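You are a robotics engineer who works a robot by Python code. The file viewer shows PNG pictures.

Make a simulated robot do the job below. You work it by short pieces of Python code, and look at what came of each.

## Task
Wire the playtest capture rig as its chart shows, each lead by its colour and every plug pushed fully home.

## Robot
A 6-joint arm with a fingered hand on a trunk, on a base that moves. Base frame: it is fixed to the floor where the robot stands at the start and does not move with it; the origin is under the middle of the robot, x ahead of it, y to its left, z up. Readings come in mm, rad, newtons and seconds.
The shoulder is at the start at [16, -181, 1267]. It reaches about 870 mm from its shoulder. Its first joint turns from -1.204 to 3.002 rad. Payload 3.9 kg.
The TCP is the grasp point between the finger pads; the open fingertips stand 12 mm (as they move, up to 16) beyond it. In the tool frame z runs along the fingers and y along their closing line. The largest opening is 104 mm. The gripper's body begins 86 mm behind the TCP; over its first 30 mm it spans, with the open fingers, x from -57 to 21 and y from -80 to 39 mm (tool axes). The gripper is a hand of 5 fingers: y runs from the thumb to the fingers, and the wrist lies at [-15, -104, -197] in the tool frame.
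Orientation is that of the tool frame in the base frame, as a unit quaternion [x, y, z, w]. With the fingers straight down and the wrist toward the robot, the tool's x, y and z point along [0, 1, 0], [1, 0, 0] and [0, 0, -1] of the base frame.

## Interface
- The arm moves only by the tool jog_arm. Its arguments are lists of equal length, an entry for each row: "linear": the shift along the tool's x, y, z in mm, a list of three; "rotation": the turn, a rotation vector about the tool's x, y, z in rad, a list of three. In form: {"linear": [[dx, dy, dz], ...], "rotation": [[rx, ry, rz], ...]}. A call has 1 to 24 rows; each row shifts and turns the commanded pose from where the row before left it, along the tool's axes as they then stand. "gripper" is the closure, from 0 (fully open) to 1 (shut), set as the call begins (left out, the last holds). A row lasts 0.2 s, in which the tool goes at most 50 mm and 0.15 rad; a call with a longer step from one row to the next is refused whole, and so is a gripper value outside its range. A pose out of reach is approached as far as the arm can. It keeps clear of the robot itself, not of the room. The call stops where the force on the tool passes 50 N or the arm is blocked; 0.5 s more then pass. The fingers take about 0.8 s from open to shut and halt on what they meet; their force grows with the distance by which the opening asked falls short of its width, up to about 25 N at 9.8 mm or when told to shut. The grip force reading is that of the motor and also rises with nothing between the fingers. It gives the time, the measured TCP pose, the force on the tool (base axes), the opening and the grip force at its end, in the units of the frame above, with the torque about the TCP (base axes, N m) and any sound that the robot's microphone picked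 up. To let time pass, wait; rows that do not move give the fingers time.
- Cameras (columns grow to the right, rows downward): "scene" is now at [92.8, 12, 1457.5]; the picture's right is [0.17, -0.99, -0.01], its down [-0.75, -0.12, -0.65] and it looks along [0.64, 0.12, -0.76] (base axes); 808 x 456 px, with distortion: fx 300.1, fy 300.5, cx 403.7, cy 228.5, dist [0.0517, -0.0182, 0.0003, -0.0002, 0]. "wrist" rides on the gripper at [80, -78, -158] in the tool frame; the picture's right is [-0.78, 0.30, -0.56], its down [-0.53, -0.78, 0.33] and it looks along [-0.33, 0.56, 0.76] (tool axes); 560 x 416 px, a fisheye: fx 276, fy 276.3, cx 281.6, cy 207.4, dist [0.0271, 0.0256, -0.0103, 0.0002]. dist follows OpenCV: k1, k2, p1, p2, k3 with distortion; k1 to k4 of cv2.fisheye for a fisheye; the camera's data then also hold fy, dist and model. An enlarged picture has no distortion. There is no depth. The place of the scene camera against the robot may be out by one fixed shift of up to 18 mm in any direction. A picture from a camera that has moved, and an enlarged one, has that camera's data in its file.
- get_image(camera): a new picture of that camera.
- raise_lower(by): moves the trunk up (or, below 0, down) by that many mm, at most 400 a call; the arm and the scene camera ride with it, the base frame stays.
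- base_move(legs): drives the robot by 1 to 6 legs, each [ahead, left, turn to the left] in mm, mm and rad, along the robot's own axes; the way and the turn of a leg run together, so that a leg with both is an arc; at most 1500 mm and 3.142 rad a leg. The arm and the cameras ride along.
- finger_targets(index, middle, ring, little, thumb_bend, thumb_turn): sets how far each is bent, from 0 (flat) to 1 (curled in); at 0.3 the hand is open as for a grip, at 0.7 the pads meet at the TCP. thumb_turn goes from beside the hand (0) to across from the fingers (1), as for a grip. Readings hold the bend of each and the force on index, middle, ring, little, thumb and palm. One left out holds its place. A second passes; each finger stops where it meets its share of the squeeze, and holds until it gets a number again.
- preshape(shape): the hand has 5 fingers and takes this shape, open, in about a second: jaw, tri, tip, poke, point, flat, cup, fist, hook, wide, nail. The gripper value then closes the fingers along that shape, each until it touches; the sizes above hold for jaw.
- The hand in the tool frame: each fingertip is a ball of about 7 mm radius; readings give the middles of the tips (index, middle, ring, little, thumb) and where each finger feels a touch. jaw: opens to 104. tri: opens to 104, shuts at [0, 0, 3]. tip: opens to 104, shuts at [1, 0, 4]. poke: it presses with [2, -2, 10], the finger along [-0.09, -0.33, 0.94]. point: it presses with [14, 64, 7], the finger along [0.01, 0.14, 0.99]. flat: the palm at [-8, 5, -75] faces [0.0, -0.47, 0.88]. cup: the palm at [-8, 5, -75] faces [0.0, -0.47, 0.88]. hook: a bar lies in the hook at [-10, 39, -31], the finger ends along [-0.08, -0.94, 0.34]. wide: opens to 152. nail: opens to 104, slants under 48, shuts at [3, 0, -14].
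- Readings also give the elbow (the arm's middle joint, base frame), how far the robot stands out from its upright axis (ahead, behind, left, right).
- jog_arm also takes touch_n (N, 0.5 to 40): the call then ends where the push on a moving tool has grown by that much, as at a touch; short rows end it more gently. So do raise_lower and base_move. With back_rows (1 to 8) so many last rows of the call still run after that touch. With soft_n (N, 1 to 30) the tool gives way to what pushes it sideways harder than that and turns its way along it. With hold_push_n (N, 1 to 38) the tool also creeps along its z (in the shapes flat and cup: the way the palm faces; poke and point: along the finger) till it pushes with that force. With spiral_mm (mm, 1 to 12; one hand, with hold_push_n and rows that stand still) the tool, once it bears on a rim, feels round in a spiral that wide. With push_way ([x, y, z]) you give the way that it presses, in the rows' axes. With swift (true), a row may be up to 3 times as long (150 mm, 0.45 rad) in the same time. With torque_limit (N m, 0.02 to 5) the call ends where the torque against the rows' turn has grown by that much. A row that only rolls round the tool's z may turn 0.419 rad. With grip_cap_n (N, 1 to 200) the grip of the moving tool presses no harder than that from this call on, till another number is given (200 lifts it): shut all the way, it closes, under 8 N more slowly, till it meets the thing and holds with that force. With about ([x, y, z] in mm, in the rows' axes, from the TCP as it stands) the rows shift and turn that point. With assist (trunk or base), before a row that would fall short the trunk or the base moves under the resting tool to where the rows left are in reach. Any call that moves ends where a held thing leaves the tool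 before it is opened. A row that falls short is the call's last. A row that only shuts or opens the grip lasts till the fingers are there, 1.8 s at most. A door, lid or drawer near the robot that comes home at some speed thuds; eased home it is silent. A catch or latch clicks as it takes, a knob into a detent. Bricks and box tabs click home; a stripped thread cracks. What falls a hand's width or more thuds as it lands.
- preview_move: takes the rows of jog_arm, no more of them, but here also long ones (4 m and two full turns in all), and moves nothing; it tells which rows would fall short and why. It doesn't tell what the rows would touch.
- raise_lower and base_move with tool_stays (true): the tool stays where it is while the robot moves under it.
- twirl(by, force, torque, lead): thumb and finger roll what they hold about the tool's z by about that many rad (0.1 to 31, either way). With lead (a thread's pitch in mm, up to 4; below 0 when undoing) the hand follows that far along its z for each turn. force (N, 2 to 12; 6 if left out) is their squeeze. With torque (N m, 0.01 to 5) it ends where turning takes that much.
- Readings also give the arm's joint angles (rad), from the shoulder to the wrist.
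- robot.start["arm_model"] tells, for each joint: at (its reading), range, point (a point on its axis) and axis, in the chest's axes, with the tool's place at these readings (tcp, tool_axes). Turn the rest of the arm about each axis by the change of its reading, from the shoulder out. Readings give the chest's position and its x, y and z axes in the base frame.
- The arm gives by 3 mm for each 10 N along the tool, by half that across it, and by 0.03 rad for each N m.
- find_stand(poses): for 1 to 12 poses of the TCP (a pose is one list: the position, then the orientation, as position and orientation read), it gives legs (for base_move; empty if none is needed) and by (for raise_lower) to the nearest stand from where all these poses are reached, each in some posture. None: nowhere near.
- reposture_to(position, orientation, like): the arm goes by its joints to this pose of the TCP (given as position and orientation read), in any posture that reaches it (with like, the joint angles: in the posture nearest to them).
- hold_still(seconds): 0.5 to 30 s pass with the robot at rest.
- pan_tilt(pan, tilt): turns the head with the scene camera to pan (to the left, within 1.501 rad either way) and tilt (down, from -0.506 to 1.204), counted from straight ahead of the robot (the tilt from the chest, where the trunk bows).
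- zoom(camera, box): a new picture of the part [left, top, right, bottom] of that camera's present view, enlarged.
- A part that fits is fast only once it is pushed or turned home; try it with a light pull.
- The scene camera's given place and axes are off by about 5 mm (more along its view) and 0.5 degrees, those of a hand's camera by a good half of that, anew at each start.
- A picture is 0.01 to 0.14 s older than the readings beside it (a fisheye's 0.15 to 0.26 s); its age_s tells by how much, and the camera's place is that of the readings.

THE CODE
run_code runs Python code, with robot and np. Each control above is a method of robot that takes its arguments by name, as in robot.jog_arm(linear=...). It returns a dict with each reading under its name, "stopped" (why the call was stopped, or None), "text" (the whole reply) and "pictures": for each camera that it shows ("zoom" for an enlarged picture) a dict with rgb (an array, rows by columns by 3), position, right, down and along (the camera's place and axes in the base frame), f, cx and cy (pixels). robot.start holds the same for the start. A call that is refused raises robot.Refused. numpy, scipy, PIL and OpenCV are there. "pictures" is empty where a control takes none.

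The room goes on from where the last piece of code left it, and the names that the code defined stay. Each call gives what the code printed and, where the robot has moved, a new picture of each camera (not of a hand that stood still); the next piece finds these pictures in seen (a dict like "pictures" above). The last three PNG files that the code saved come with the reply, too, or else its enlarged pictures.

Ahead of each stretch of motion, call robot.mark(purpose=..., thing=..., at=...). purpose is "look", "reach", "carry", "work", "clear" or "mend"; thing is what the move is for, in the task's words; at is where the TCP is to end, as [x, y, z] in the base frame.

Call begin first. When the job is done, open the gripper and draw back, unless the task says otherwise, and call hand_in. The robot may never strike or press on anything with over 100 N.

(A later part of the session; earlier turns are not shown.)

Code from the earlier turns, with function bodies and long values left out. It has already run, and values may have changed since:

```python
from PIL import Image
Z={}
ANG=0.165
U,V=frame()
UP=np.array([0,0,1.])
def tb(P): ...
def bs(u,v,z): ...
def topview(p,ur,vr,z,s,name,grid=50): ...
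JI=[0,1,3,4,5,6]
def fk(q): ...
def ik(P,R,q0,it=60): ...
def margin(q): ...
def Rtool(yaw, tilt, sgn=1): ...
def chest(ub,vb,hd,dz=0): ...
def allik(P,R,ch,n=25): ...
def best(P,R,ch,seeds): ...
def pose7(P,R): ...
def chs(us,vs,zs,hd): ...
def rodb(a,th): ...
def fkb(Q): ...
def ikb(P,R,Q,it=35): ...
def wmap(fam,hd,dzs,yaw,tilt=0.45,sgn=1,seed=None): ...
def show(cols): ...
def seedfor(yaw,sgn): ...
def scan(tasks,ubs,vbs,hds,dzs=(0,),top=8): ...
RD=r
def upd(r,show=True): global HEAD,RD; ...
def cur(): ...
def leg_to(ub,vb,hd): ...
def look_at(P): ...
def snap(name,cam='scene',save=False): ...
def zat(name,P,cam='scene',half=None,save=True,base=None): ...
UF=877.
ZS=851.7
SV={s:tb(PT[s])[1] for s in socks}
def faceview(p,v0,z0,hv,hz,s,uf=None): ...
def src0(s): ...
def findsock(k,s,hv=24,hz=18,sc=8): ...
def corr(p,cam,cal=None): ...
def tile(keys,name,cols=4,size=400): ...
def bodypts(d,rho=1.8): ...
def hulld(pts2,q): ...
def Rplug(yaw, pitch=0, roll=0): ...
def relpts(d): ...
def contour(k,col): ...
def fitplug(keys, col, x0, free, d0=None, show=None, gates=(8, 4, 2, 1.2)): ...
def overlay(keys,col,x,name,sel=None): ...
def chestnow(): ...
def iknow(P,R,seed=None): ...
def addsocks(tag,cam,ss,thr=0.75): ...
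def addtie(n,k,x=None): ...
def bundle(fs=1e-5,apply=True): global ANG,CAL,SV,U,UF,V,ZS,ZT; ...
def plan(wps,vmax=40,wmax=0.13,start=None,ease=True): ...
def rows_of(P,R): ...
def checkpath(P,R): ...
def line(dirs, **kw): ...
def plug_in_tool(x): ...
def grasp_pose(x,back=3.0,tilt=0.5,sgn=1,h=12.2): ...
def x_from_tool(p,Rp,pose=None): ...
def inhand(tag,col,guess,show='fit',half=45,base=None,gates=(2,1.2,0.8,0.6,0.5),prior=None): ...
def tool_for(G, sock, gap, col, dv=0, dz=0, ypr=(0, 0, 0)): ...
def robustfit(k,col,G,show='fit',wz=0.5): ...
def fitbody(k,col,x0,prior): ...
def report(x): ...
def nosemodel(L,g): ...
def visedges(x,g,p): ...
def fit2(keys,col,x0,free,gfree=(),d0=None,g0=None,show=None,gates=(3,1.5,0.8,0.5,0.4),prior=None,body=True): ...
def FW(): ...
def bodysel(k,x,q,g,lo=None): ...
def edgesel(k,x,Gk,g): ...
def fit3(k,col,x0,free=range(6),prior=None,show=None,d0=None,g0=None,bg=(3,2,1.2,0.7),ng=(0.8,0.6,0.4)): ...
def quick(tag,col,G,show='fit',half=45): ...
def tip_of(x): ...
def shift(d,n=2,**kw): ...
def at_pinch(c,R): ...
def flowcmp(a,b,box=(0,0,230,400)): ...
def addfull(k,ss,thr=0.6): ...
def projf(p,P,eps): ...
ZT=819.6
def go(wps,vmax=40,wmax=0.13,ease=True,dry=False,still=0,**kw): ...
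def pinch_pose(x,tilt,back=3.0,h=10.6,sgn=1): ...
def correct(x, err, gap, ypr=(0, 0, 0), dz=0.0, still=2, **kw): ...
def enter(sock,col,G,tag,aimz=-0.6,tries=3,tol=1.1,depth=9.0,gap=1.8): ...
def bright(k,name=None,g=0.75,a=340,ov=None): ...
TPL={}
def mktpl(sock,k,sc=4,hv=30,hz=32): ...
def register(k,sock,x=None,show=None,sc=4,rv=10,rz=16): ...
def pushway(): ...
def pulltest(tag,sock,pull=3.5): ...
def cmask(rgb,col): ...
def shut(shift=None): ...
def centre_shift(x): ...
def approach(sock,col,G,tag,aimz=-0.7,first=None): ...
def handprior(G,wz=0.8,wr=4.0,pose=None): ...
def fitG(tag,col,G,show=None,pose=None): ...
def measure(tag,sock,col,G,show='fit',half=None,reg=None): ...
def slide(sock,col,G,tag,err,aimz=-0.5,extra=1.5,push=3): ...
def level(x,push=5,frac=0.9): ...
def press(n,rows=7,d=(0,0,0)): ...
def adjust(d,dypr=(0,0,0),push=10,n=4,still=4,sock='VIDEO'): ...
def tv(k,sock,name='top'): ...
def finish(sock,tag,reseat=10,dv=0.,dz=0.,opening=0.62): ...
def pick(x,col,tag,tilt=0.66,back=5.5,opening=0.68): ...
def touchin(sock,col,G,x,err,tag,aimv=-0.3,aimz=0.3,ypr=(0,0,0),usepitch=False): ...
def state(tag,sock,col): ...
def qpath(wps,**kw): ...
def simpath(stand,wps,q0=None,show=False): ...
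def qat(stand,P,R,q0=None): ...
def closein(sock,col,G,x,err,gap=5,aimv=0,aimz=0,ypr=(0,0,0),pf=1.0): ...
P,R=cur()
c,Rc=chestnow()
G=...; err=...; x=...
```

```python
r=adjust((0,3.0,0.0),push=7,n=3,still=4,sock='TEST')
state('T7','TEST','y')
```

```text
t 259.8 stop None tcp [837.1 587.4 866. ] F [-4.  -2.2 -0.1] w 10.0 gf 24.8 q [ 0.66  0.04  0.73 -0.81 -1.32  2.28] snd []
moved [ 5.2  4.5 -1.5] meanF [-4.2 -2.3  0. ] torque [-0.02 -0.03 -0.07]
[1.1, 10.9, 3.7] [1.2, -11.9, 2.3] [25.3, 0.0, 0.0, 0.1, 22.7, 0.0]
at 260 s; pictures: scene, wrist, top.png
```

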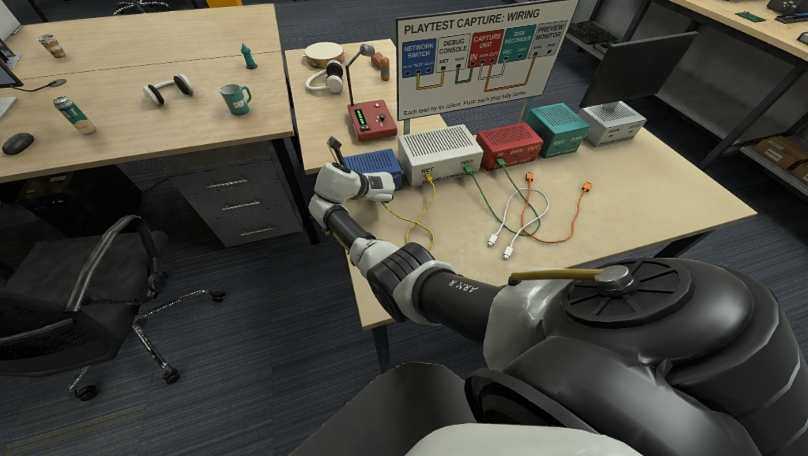

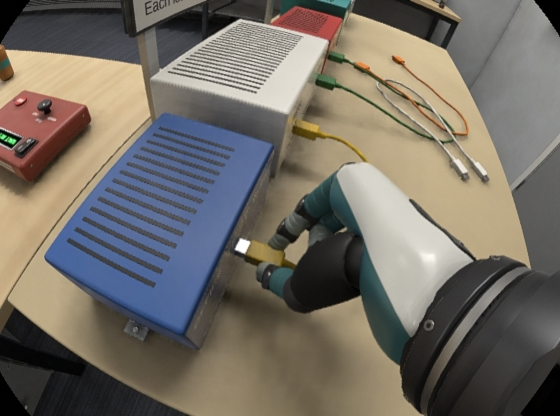

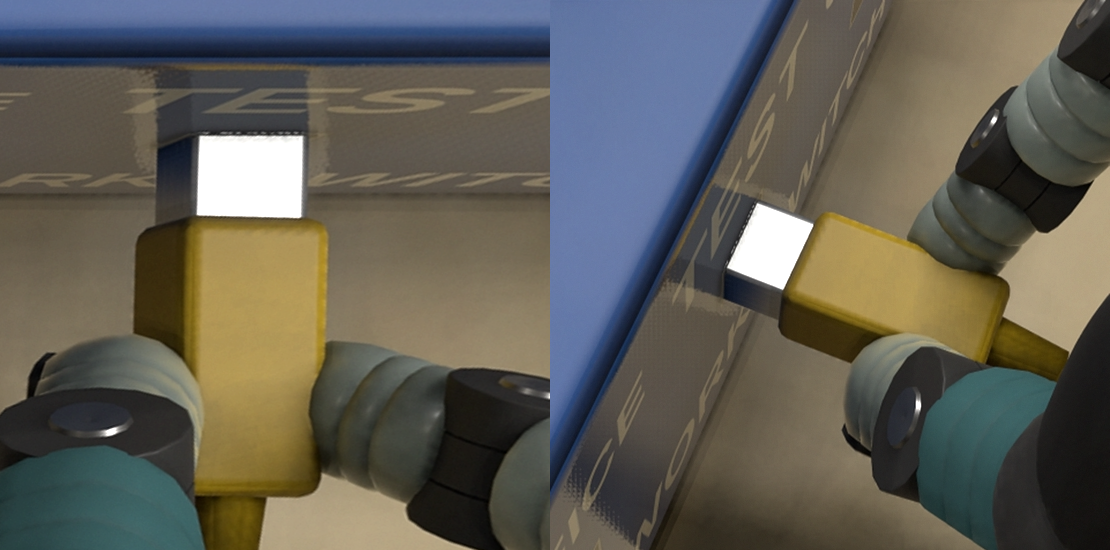

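```python
r=press(15,rows=8,d=(0,0,0.5))
state('T8','TEST','y')
```

```text
t 261.6 stop None tcp [840.9 585.9 867.2] F [-12.8  -2.3   1.7] w 10.4 gf 25.0 q [ 0.69  0.04  0.67 -0.81 -1.31  2.3 ] snd []
moved [ 3.8 -1.6  1.2] meanF [-10.3  -3.    0.6] torque [-0.01  0.02 -0.11]
[1.1, 12.3, 4.6] [0.2, -10.6, 2.2] [25.8, 0.1, 0.0, 0.0, 22.7, 0.0]
at 262 s; pictures: scene, wrist, top.png
```

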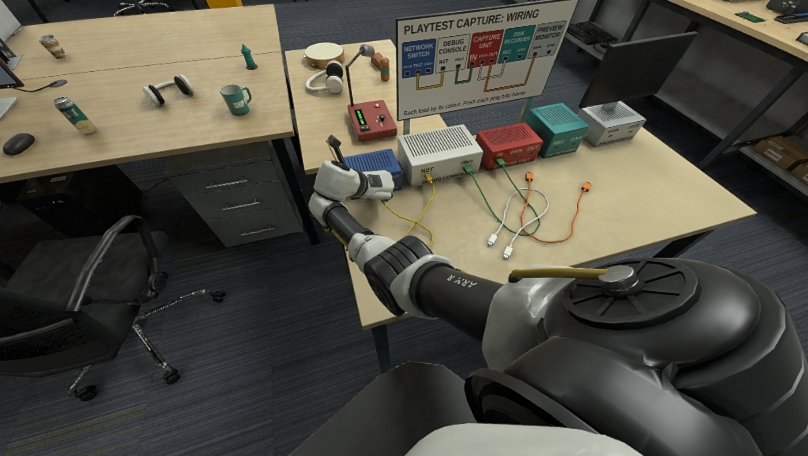

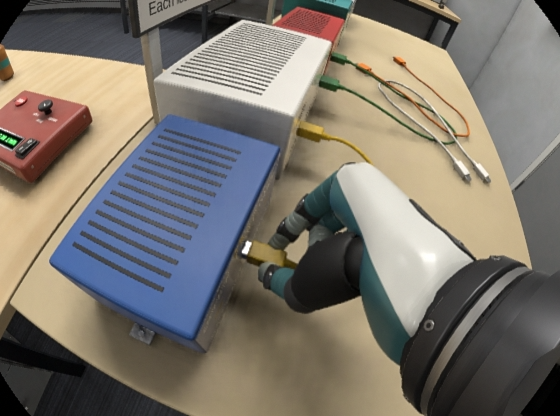

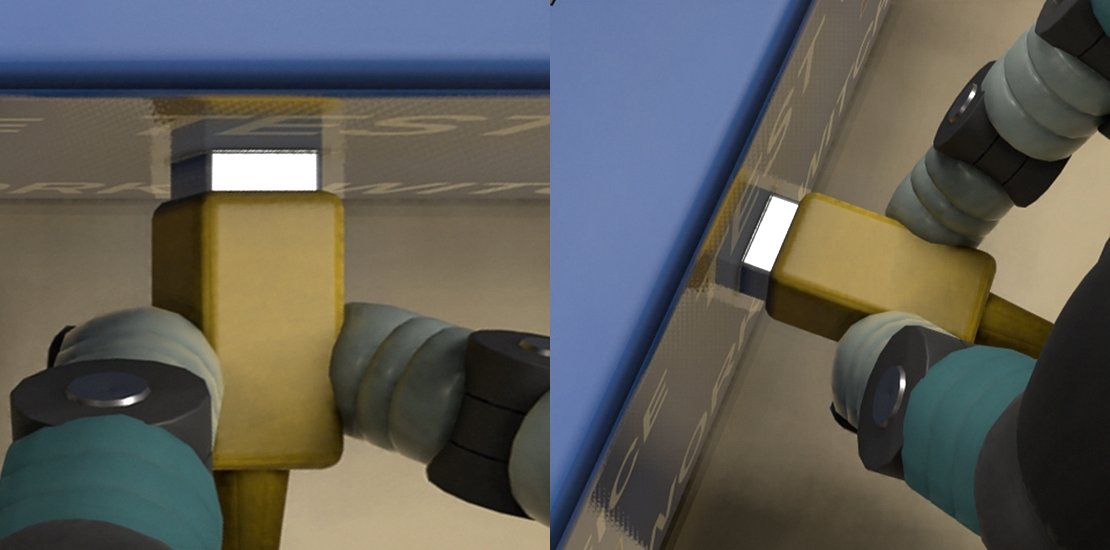

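```python
r=press(19,rows=8,d=(0,0,0))
state('T9','TEST','y')
```

```text
t 263.6 stop None tcp [846.2 587.  867. ] F [-18.   -2.2   1.4] w 10.4 gf 25.5 q [ 0.73  0.05  0.6  -0.81 -1.28  2.31] snd ['heard: snap']
moved [ 5.3  1.1 -0.2] meanF [-14.4  -2.6   1.6] torque [ 0.05  0.03 -0.1 ]
[1.1, 12.3, 4.6] [-0.8, -11.5, 1.1] [25.8, 0.0, 0.0, 0.0, 23.7, 0.0]
at 264 s; pictures: scene, wrist, top.png
```

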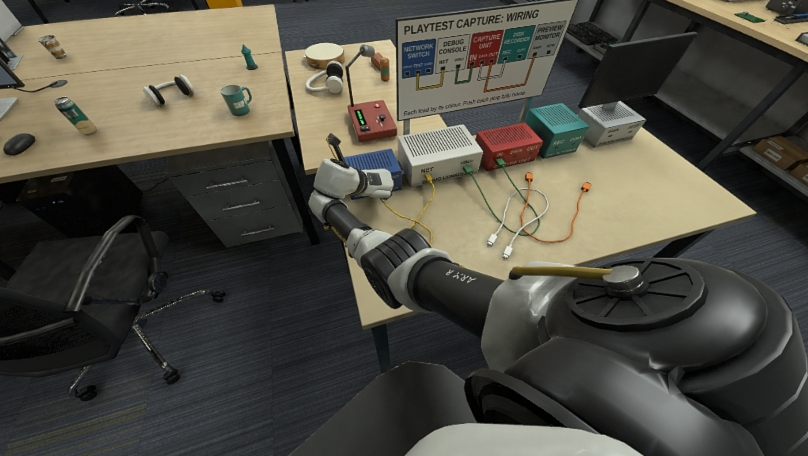

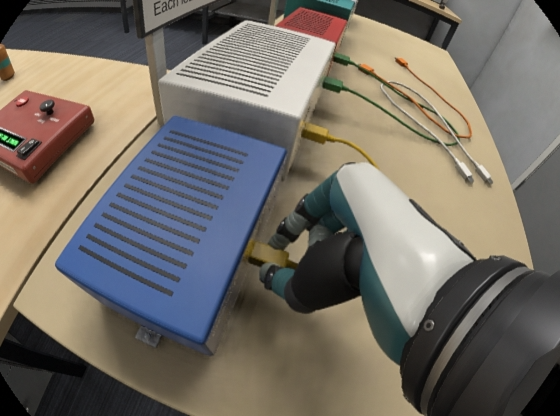

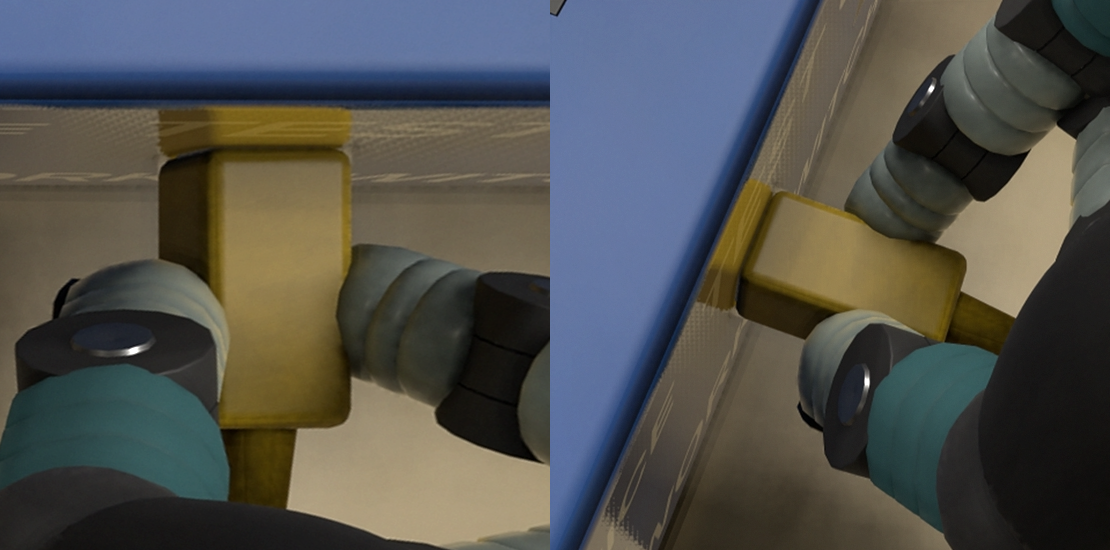

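```python
def finish(sock,tag,reseat=10,dv=0.,dz=0.,opening=0.66,backf=0.25):
    r=pulltest(tag,sock,3.0)
    zat(tag+'a',bs(UF-10,SV[sock],ZS),'wrist',half=45,base=FW(),save=False)
    r=press(reseat,rows=5,d=(0,dv,dz))
    robot.mark(purpose='clear',thing=f'plug in {sock}',at=(cur()[0]+30*UP-15*U).tolist())
    F=tb(RD['wrist_force'])
    r=line([bs(backf*F[0]/2*1.0,0.25*F[1],0.25*F[2])]*2+[0*UP]*2,gripper=opening)
    zat(tag+'b',bs(UF-10,SV[sock],ZS),'wrist',half=45,base=FW(),save=False)
    v=SV[sock];Image.fromarray(np.clip(np.hstack([topview(tag+k,(825,880),(v-27,v+28),ZS+4,10,None,grid=0) for k in 'ab'])*1.3,0,255).astype(np.uint8)).save('top.png')
finish('TEST','T10',reseat=12,backf=0.3)
```

```text
t 265.3 stop None tcp [843.2 586.  868.1] F [ 5.  -1.4 -0.5] w 9.8 gf 24.7 q [ 0.67  0.04  0.7  -0.81 -1.31  2.29] snd []
moved [-3.  -1.   1.1] mean F [ 1.5 -2.3 -0.6]
t 266.4 stop None tcp [846.6 586.1 868.6] F [-12.5  -3.7   0.9] w 9.8 gf 25.0 q [ 0.72  0.05  0.62 -0.81 -1.29  2.31] snd []
moved [3.4 0.1 0.5] meanF [-7.1 -2.6  0.5] torque [ 0.    0.   -0.13]
t 267.7 stop None tcp [849.1 587.8 865.7] F [ 0.3 -0.4 -1.4] w 37.6 gf 0.1 q [ 0.71  0.05  0.63 -0.81 -1.28  2.31] snd []
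at 268 s; pictures: scene, wrist, top.png
```

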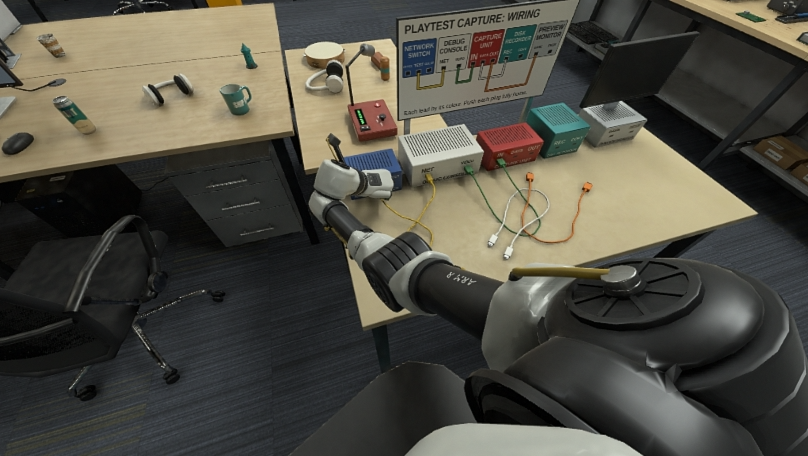

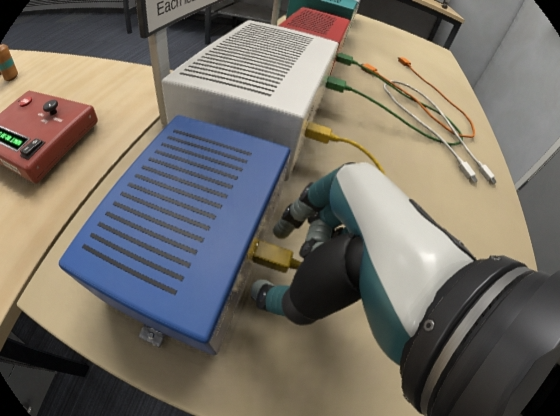

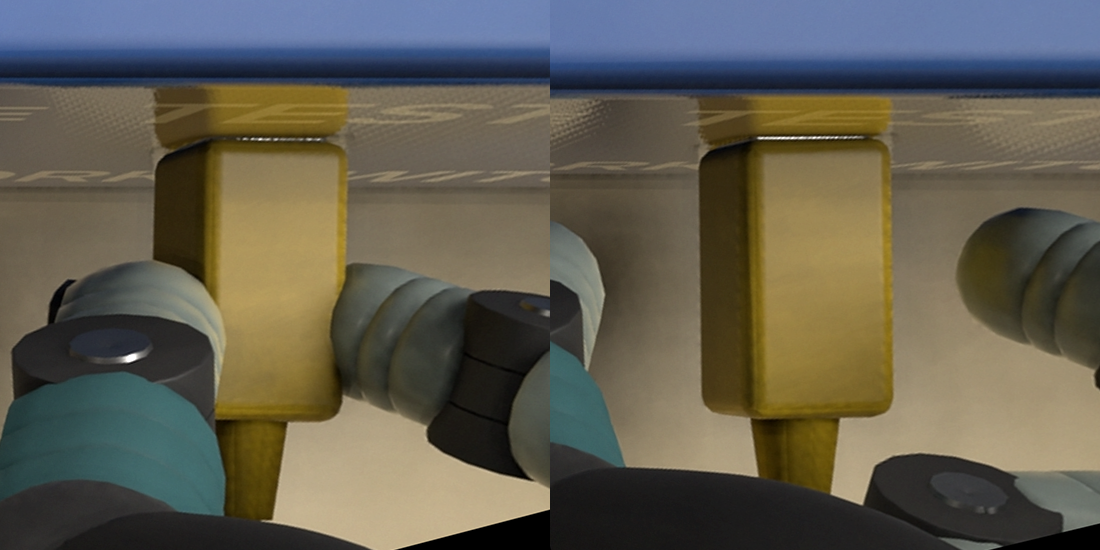

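```python
b=snap('S50')
zat('S50a',bs(690,130,ZT),'scene',half=75,base=b)
topview('S50a',(480,880),(-160,400),ZT+4,2,'tv')
zat('W50n',bs(UF-10,SV['NET'],ZS),'wrist',half=30,base=FW())
```

```text
at 268 s; pictures: S50a.png, tv.png, W50n.png
```

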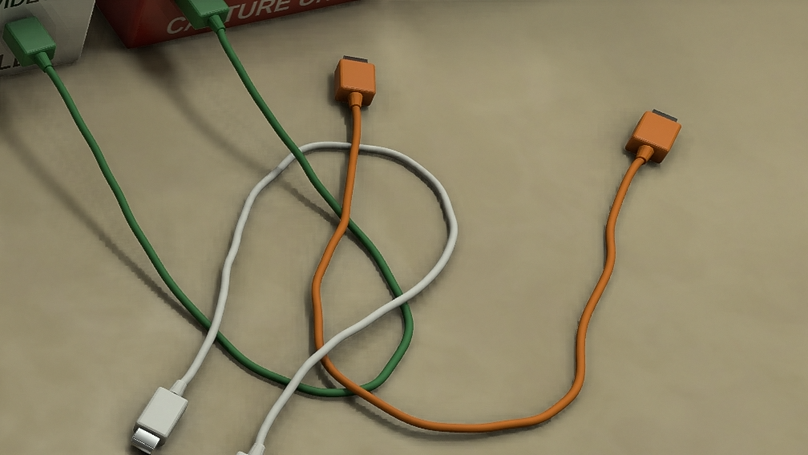

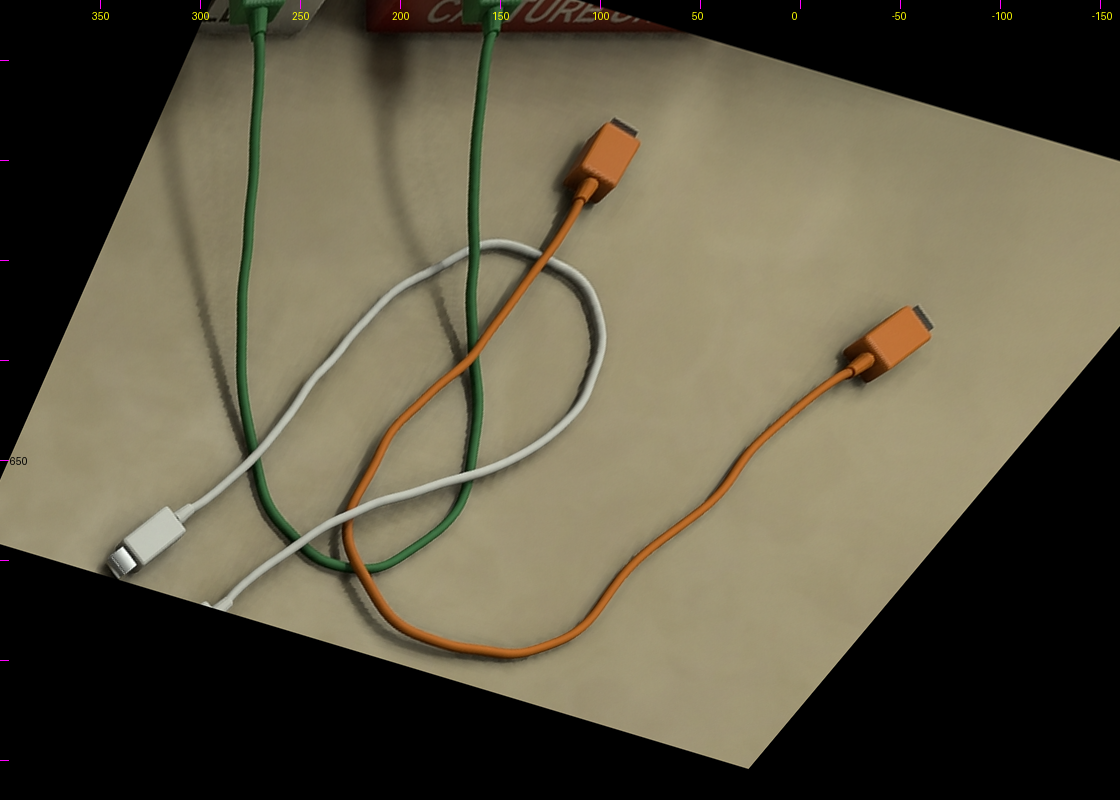

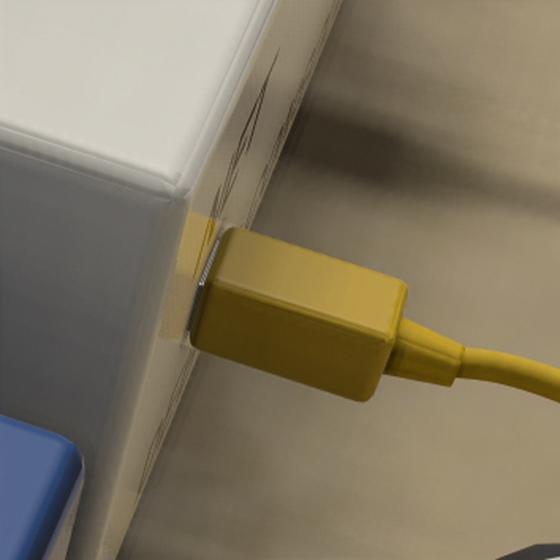

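```python
zat('S50o1',bs(798,98,ZT+6),'scene',half=40,base=b,save=False)
xo1,e,m=fit3('S50o1','o',[798,98,ZT+6.5,-0.6,0,0],free=[0,1,3],bg=(10,6,3,2,1.2),ng=(),show=None);print(xo1[:6],e,m)
zat('S50o2',bs(708,-45,ZT+6),'scene',half=40,base=b,save=False)
xo2,e,m=fit3('S50o2','o',[708,-45,ZT+6.5,-0.9,0,0],free=[0,1,3],bg=(10,6,3,2,1.2),ng=(),show=None);print(xo2[:6],e,m)
zat('S50w',bs(590,310,ZT+6),'scene',half=40,base=b)
for stand in [(150,300,0.4,50),(160,350,0.4,50),(160,400,0.4,50),(180,380,0.4,50),(130,380,0.4,50)]:
    print(stand)
    print(' o1',*qat(stand,*pinch_pose(xo1,0.66,back=5,h=11)))
    for s in ('OUT','DATA','REC'): print(' ',s,*qat(stand,*at_pinch(bs(848,SV[s],ZS+4),Rtool(0,0.6,1))))
    for xw in ([612,322,0,2.35],[565,300,0,2.4]):
        for tl in (0.66,0.5):
          print('  w',tl,*qat(stand,*pinch_pose(xw,tl,back=5,h=11),q0=np.array(seedfor(xw[3],1))),*qat(stand,*pinch_pose(xw,tl,back=5,h=60),q0=np.array(seedfor(xw[3],1))))
```

```text
[795.236 102.397 826.1    -0.564   0.      0.   ] 0.568 74
[705.426 -39.649 826.1    -0.945   0.      0.   ] 0.362 77
(150, 300, 0.4, 50)
 o1 [ 0.66  0.06  0.57 -0.81 -1.52  2.9 ] 0.1
  OUT [ 0.47  0.23  0.99 -0.64 -1.22  2.26] 0.63
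  DATA [ 0.53  0.12  0.93 -0.75 -1.25  2.31] 0.52
  REC [ 0.4   0.41  1.01 -0.46 -1.14  2.22] 0.78
  w 0.66 [ 0.13  0.3   1.61  1.08 -1.28 -0.2 ] 0.7 [ 0.13  0.34  1.76  1.08 -1.34 -0.06] 0.67
  w 0.5 [ 0.1   0.23  1.71  0.86 -1.29 -0.2 ] 0.63 [ 0.1   0.26  1.85  0.87 -1.38 -0.08] 0.63
  w 0.66 [-0.01  0.36  1.76  1.14 -1.27 -0.2 ] 0.74 [-0.02  0.42  1.91  1.16 -1.31 -0.06] 0.6
  w 0.5 [-0.05  0.29  1.86  0.92 -1.29 -0.2 ] 0.65 [-0.04  0.34  2.    0.94 -1.36 -0.07] 0.51
(160, 350, 0.4, 50)
 o1 [ 0.54  0.14  0.76 -0.75 -1.52  2.82] 0.19
  OUT [ 0.39  0.32  1.07 -0.53 -1.21  2.23] 0.72
  DATA [ 0.44  0.21  1.04 -0.65 -1.25  2.26] 0.61
  REC [ 0.33  0.5   1.04 -0.36 -1.1   2.21] 0.8
  w 0.66 [ 0.04  0.45  1.66  1.23 -1.23 -0.22] 0.78 [ 0.03  0.52  1.81  1.25 -1.25 -0.07] 0.71
  w 0.5 [ 0.    0.39  1.77  1.01 -1.23 -0.19] 0.74 [-0.    0.46  1.91  1.04 -1.28 -0.05] 0.6
  w 0.66 [-0.11  0.53  1.79  1.31 -1.18 -0.23] 0.72 [-0.14  0.63  1.94  1.35 -1.17 -0.08] 0.57
  w 0.5 [-0.15  0.48  1.91  1.09 -1.18 -0.19] 0.61 [-0.17  0.58  2.05  1.12 -1.19 -0.05] 0.46
(160, 400, 0.4, 50)
 o1 [ 0.5   0.22  0.81 -0.68 -1.49  2.77] 0.23
  OUT [ 0.36  0.42  1.07 -0.44 -1.16  2.22] 0.78
  DATA [ 0.4   0.31  1.07 -0.55 -1.21  2.23] 0.71
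  REC [ 0.32  0.59  0.97 -0.27 -1.01  2.19] 0.81
  w 0.66 [-0.01  0.59  1.63  1.4  -1.17 -0.28] 0.84 [-0.04  0.7   1.79  1.44 -1.16 -0.14] 0.73
  w 0.5 [-0.06  0.56  1.77  1.19 -1.14 -0.22] 0.75 [-0.09  0.67  1.91  1.23 -1.15 -0.08] 0.61
  w 0.66 [-0.18  0.7   1.76  1.5  -1.1  -0.31] 0.75 [-0.23  0.85  1.91  1.57 -1.03 -0.18] 0.61
  w 0.5 [-0.24  0.68  1.89  1.28 -1.04 -0.24] 0.62 [-0.28  0.83  2.03  1.34 -0.99 -0.09] 0.48
(180, 380, 0.4, 50)
 o1 [ 0.43  0.18  0.92 -0.7  -1.56  2.76] 0.24
  OUT [ 0.29  0.39  1.19 -0.46 -1.22  2.23] 0.78
  DATA [ 0.34  0.27  1.17 -0.58 -1.27  2.24] 0.67
  REC [ 0.23  0.58  1.12 -0.27 -1.1   2.22] 0.78
  w 0.66 [-0.06  0.55  1.72  1.33 -1.16 -0.22] 0.79 [-0.09  0.65  1.87  1.36 -1.15 -0.08] 0.64
  w 0.5 [-0.1   0.5   1.84  1.11 -1.15 -0.18] 0.67 [-0.12  0.6   1.98  1.14 -1.17 -0.03] 0.53
  w 0.66 [-0.22  0.65  1.84  1.42 -1.09 -0.25] 0.67 [-0.27  0.79  1.99  1.48 -1.02 -0.11] 0.52
  w 0.5 [-0.27  0.61  1.96  1.19 -1.06 -0.19] 0.55 [-0.31  0.76  2.1   1.23 -1.02 -0.03] 0.41
(130, 380, 0.4, 50)
 o1 [ 0.67  0.19  0.52 -0.73 -1.4   2.85] 0.15
  OUT [ 0.5   0.37  0.88 -0.52 -1.09  2.23] 0.77
  DATA [ 0.54  0.27  0.87 -0.62 -1.15  2.27] 0.67
  REC [ 0.49  0.53  0.77 -0.37 -0.95  2.18] 0.74
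  w 0.66 [ 0.12  0.51  1.52  1.33 -1.24 -0.3 ] 0.77 [ 0.09  0.59  1.68  1.36 -1.25 -0.15] 0.75
  w 0.5 [ 0.06  0.48  1.66  1.13 -1.21 -0.25] 0.8 [ 0.05  0.56  1.8   1.15 -1.25 -0.11] 0.71
  w 0.66 [-0.04  0.61  1.67  1.42 -1.19 -0.3 ] 0.82 [-0.08  0.72  1.82  1.47 -1.17 -0.17] 0.69
  w 0.5 [-0.1   0.58  1.8   1.22 -1.15 -0.25] 0.71 [-0.12  0.69  1.94  1.26 -1.15 -0.11] 0.57
at 268 s; pictures: S50w.png
```

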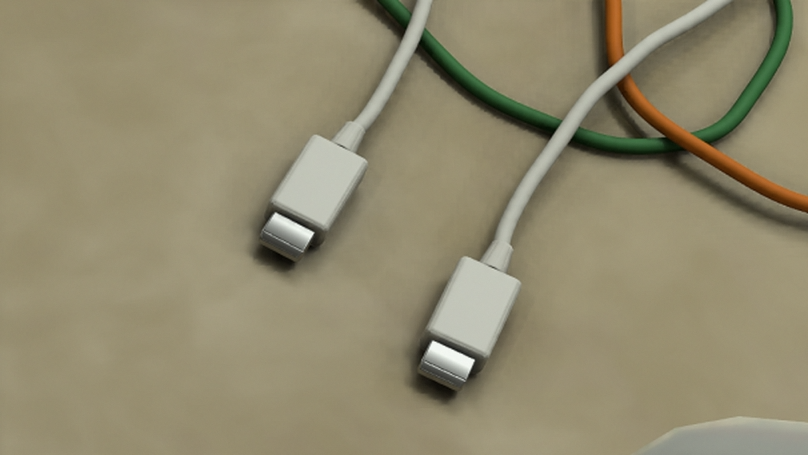

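```python
P,R=cur()
r=go([(P+22*UP-16*U,R),(bs(785,586,ZS+85),Rtool(-0.1,0.6,1))],vmax=30,gripper=0.66)
if r['stopped']: r=go([(bs(785,586,ZS+85),Rtool(-0.1,0.6,1))],vmax=30)
Pg,Rg=pinch_pose(xo1,0.66,back=5.5,h=11.6)
robot.mark(purpose='reach',thing='orange plug o1',at=Pg.tolist())
r=upd(robot.base_move(legs=[leg_to(175,390,0.4)]))
print(tb([*RD['robot x, y, heading'][:2],0]),RD['robot x, y, heading'][2]-ANG)
r=go([(Pg+80*UP+25*V,Rtool(-0.45,0.66,1)),(Pg+32*UP,Rg)],vmax=38,still=2,gripper=0.66)
zat('W51',bs(*xo1[:3]),'wrist',half=50,base=FW(),save=False)
x,e,m=fit3('W51','o',xo1,free=[0,1,3],bg=(6,3,2,1.2,0.7),ng=(0.8,0.6,0.4),show='fit1');print(x[:6],e,m)
addsocks('W51f','wrist',['OUT','DATA','REC'],thr=2)
ims=[]
for s in ('OUT','DATA','REC'):
  row=[]
  for k in ['W28_'+s,'S28_'+s,'W51f_'+s]:
    if k in Z: mktpl(s,k);row.append(TPL[s].copy())
    else: row.append(np.zeros((256,240,3),np.uint8))
  ims.append(np.hstack(row))
Image.fromarray(np.clip(np.vstack(ims)*1.8,0,255).astype(np.uint8)).save('tpl.png')
```

```text
t 269.3 stop None tcp [785.1 586.5 948.7] F [-0.4  0.2 -0.7] w 37.6 gf 0.1 q [ 0.47 -0.01  1.28 -0.86 -1.58  2.2 ] snd []
t 272.6 stop None tcp [819.2 264.9 948.7] F [ 0.4 -0.2  0.2] w 37.6 gf 0.1 q [ 0.47 -0.01  1.28 -0.86 -1.58  2.2 ] snd []
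[176.262 393.115   0.   ] 0.404771872179922
t 274.5 stop None tcp [788.2 105.6 867.6] F [-0.4  0.2  0.2] w 37.6 gf 0.0 q [ 0.4   0.23  1.04 -0.66 -1.62  2.68] snd []
[796.986 102.083 826.1    -0.529   0.      0.   ] 0.167 201
OUT 0.83 0.6 -0.8 | DATA 0.89 0.9 -0.8 | REC 0.93 0.2 -0.8 |
at 274 s; pictures: scene, wrist, fit1.png, tpl.png
```

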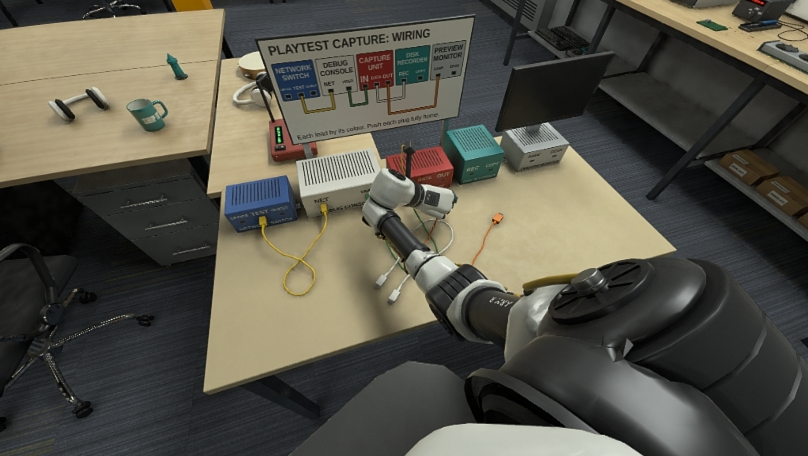

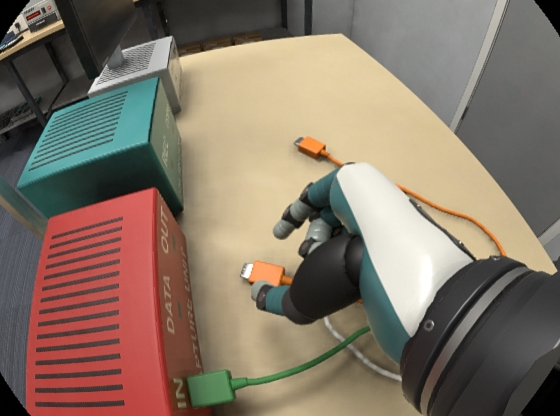

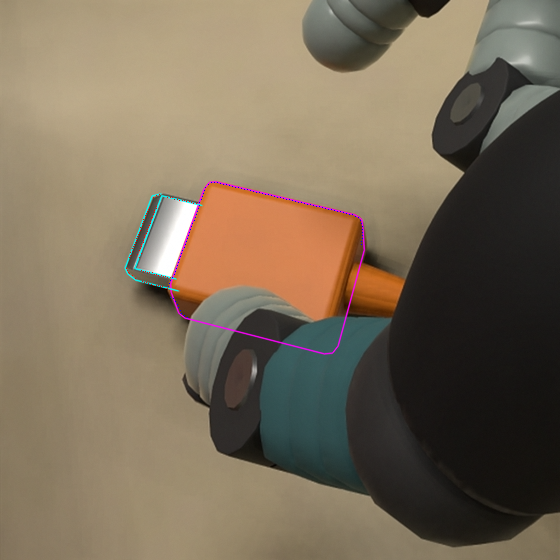

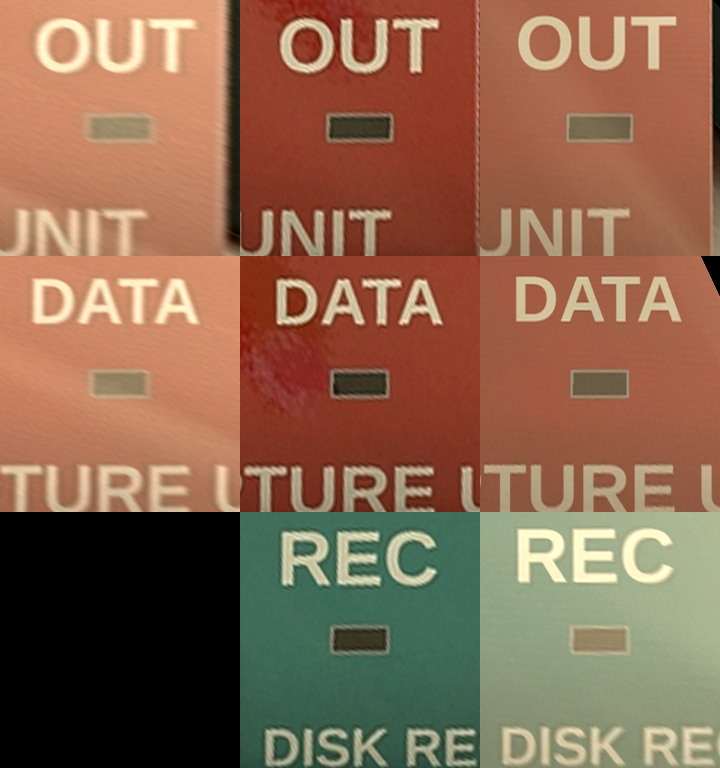

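```python
xo1=x[:6].copy()
G,x=pick(xo1,'o','W52',tilt=0.66,back=5.0,opening=0.68)
zat('W53',bs(*xo1[:3]),'wrist',half=45,base=FW(),save=False)
x,e,m=fitG('W53','o',G,'fit0');print(e,m);G=report(x)
```

```text
t 275.6 stop None tcp [789.1 103.1 832.9] F [ 0.6 -0.1  1. ] w 34.7 gf 0.1 q [ 0.4   0.22  0.93 -0.68 -1.51  2.73] snd []
t 276.7 stop stopped in row 3: the force on the tool changed by as much as was asked; the commanded pose now lies on the row's line, as far along as the tool got tcp [789.2 105.1 832.8] F [0.4 0.2 0.4] w 34.9 gf 0.0 q [ 0.4   0.22  0.93 -0.68 -1.51  2.73] snd []
pinch height 10.798454590134497 [0.1, 0.1, 0.1, 0.0, 0.6, 0.0] [None, None, None, None, [-4.5, -25.3, 10.8]]
[797.084 101.217 826.1    -0.53    0.      0.   ] 0.199 248
[ 2.79  -0.618 10.628] [ 0.002 -0.002 -0.003]
t 278.8 stop None tcp [789.  104.8 832.3] F [-0.1  0.1  1.8] w 17.1 gf 11.4 q [ 0.4   0.22  0.93 -0.68 -1.51  2.73] snd []
[0.2, 15.0, 3.9] [1.4, -16.3, 2.9] [[0.5, 11.7, 3.5], None, None, None, [1.1, -10.3, 3.2]] [10.5, 0.0, 0.0, 0.0, 9.7, 0.0]
0.126 247
plug [799.067 101.468 826.503  -0.556  -0.042   0.01 ] in tool [ 4.67 -2.2  10.93] rel ypr [-0.03   0.2    0.007] tip [818.35  89.48 825.55]
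at 279 s; pictures: scene, wrist, fit1.png, fit0.png
```

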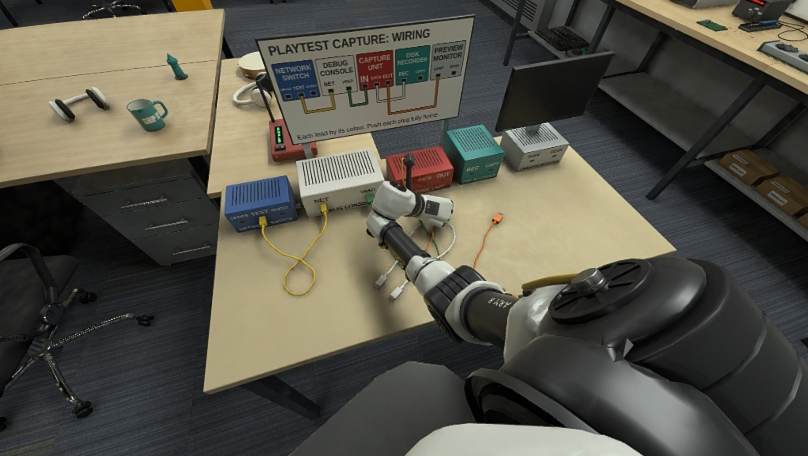

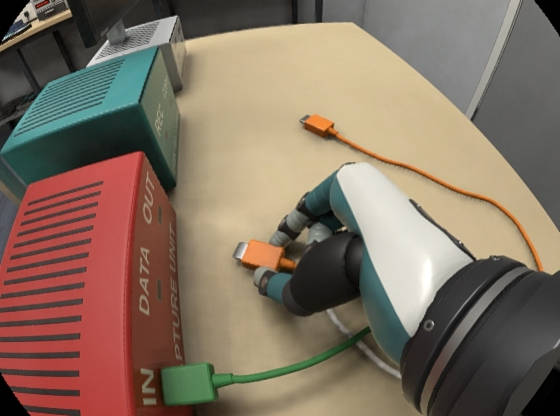

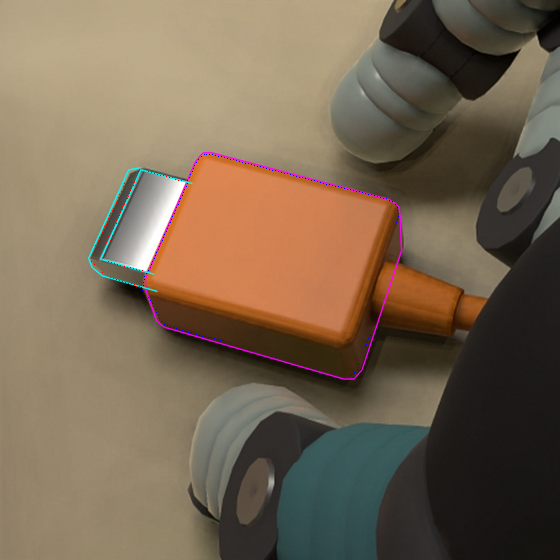

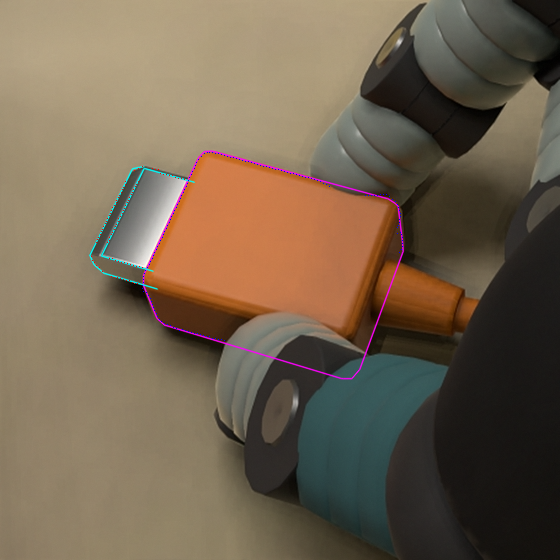

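```python
P,R=cur()
Pt,Rt=tool_for(G,'OUT',12,'o',ypr=(0,-0.02,0))
robot.mark(purpose='carry',thing='orange plug o1 to OUT',at=Pt.tolist())
r=go([(P+14*UP,R),(Pt-12*U+2*UP+6*V,Rplug(-0.12)@Rplug(0).T@Rt),(Pt,Rt)],vmax=20,wmax=0.12,still=2)
G,x,err=measure('O1','OUT','o',G,'fit1',reg=None)
if abs(err[1])<6 and abs(err[2])<8 and err[0]<-5:
    r=closein('OUT','o',G,x,err,gap=2.5,aimv=-0.3,aimz=0.3,ypr=(-0.01,0,0),pf=0.6)
    G,x,err=measure('O2','OUT','o',G,'fit0',reg='reg')
```

```text
t 281.3 stop None tcp [820.9  66.5 867.6] F [ 0.1 -1.2  0.3] w 18.8 gf 11.0 q [ 0.14  0.43  1.3  -0.47 -1.17  2.31] snd []
0.179 207 plug [830.044  67.536 860.192   0.024   0.02   -0.004] in tool [ 2.46 -0.85 11.5 ] rel ypr [-0.005  0.16   0.004] tip [852.76  68.09 860.64]
face 0.9 dv,dz -0.78 -0.66  at ZS: du,dv [-0.31 -0.49] TIP - SOCKET [-12.67   0.76  -0.27] ypr [ 0.024  0.02  -0.004] grip 11.0
t 282.3 stop None tcp [829.8  67.2 866.3] F [-0.9 -0.3  0.5] w 18.8 gf 11.1 q [ 0.2   0.42  1.23 -0.48 -1.18  2.31] snd []
0.2 215 plug [839.311  68.438 859.741  -0.022  -0.013  -0.013] in tool [ 3.41 -1.37 11.04] rel ypr [-0.012  0.181 -0.01 ] tip [862.03  67.94 859.44]
face 0.59 dv,dz -2.13 -4.1  at ZS: du,dv [-1.57 -0.31] TIP - SOCKET [-2.14  0.42 -1.47] ypr [-0.022 -0.013 -0.013] grip 11.1
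at 282 s; pictures: scene, wrist, fit1.png, fit0.png, reg.png
```

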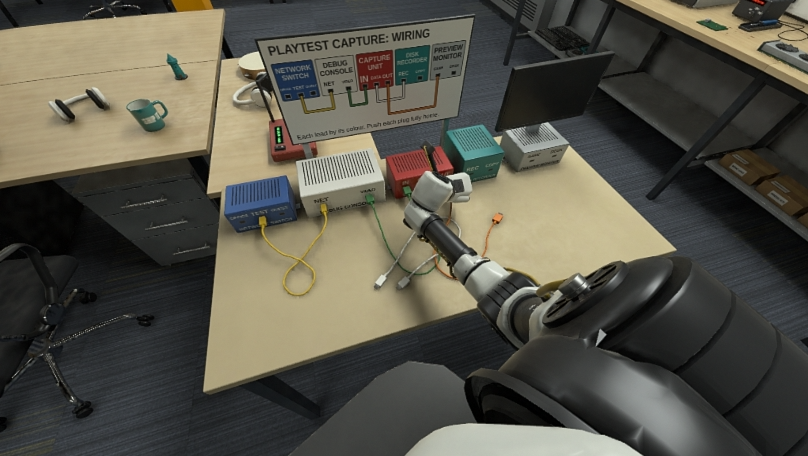

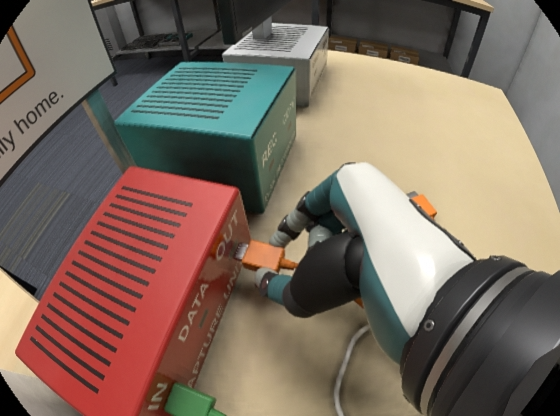

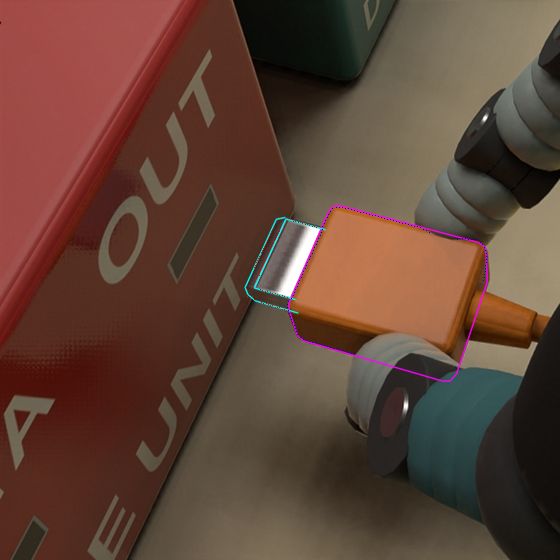

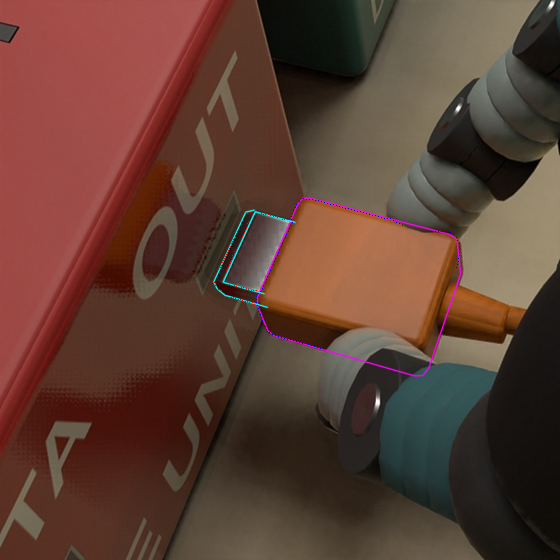

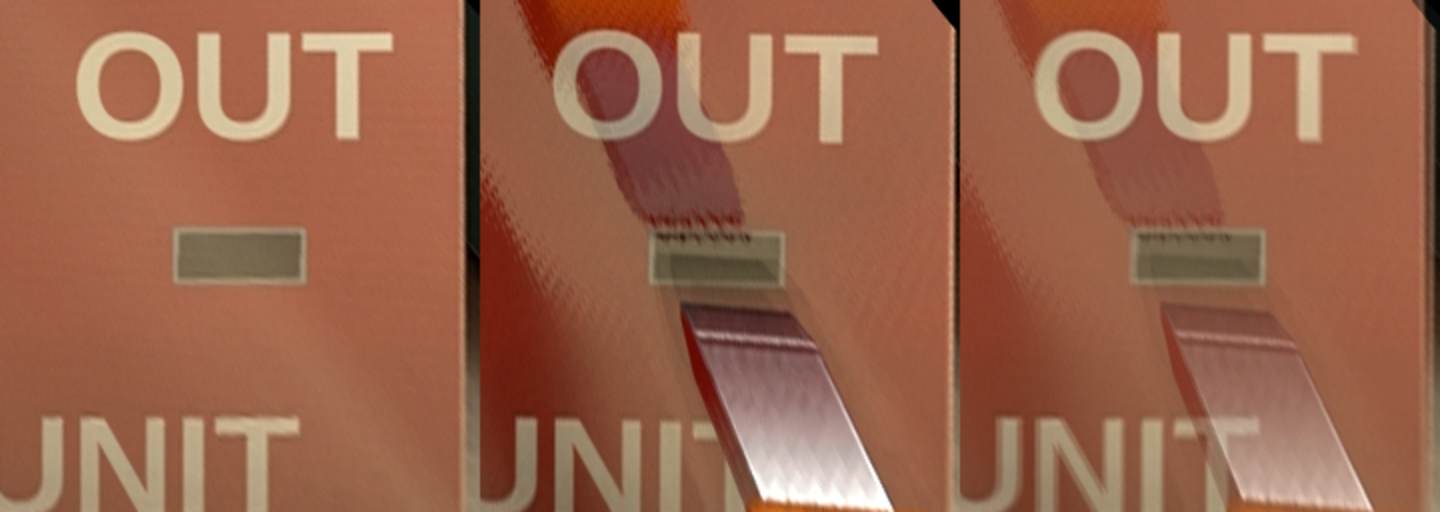

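```python
G,x,err=touchin('OUT','o',G,x,err,'O3',aimv=0.1,aimz=0.3,ypr=(x[3],x[4],x[5]),usepitch=True)
```

```text
t 284.4 stop stopped in row 8: the force on the tool changed by as much as was asked; the commanded pose now lies on the row's line, as far along as the tool got tcp [835.5  66.6 868.2] F [-0.9  1.1  0.1] w 17.6 gf 14.9 q [ 0.22  0.42  1.22 -0.48 -1.18  2.31] snd []
0.198 210 plug [844.637  67.912 862.963  -0.017  -0.066  -0.043] in tool [ 3.93 -1.37  9.79] rel ypr [-0.012  0.236 -0.041] tip [867.31  67.52 861.47]
face 0.82 dv,dz 0.43 1.26  at ZS: du,dv [ 0.45 -0.12] TIP - SOCKET [ 1.13 -0.19  0.56] ypr [-0.017 -0.066 -0.043] grip 14.9
at 284 s; pictures: scene, wrist, fit0.png, reg.png
```

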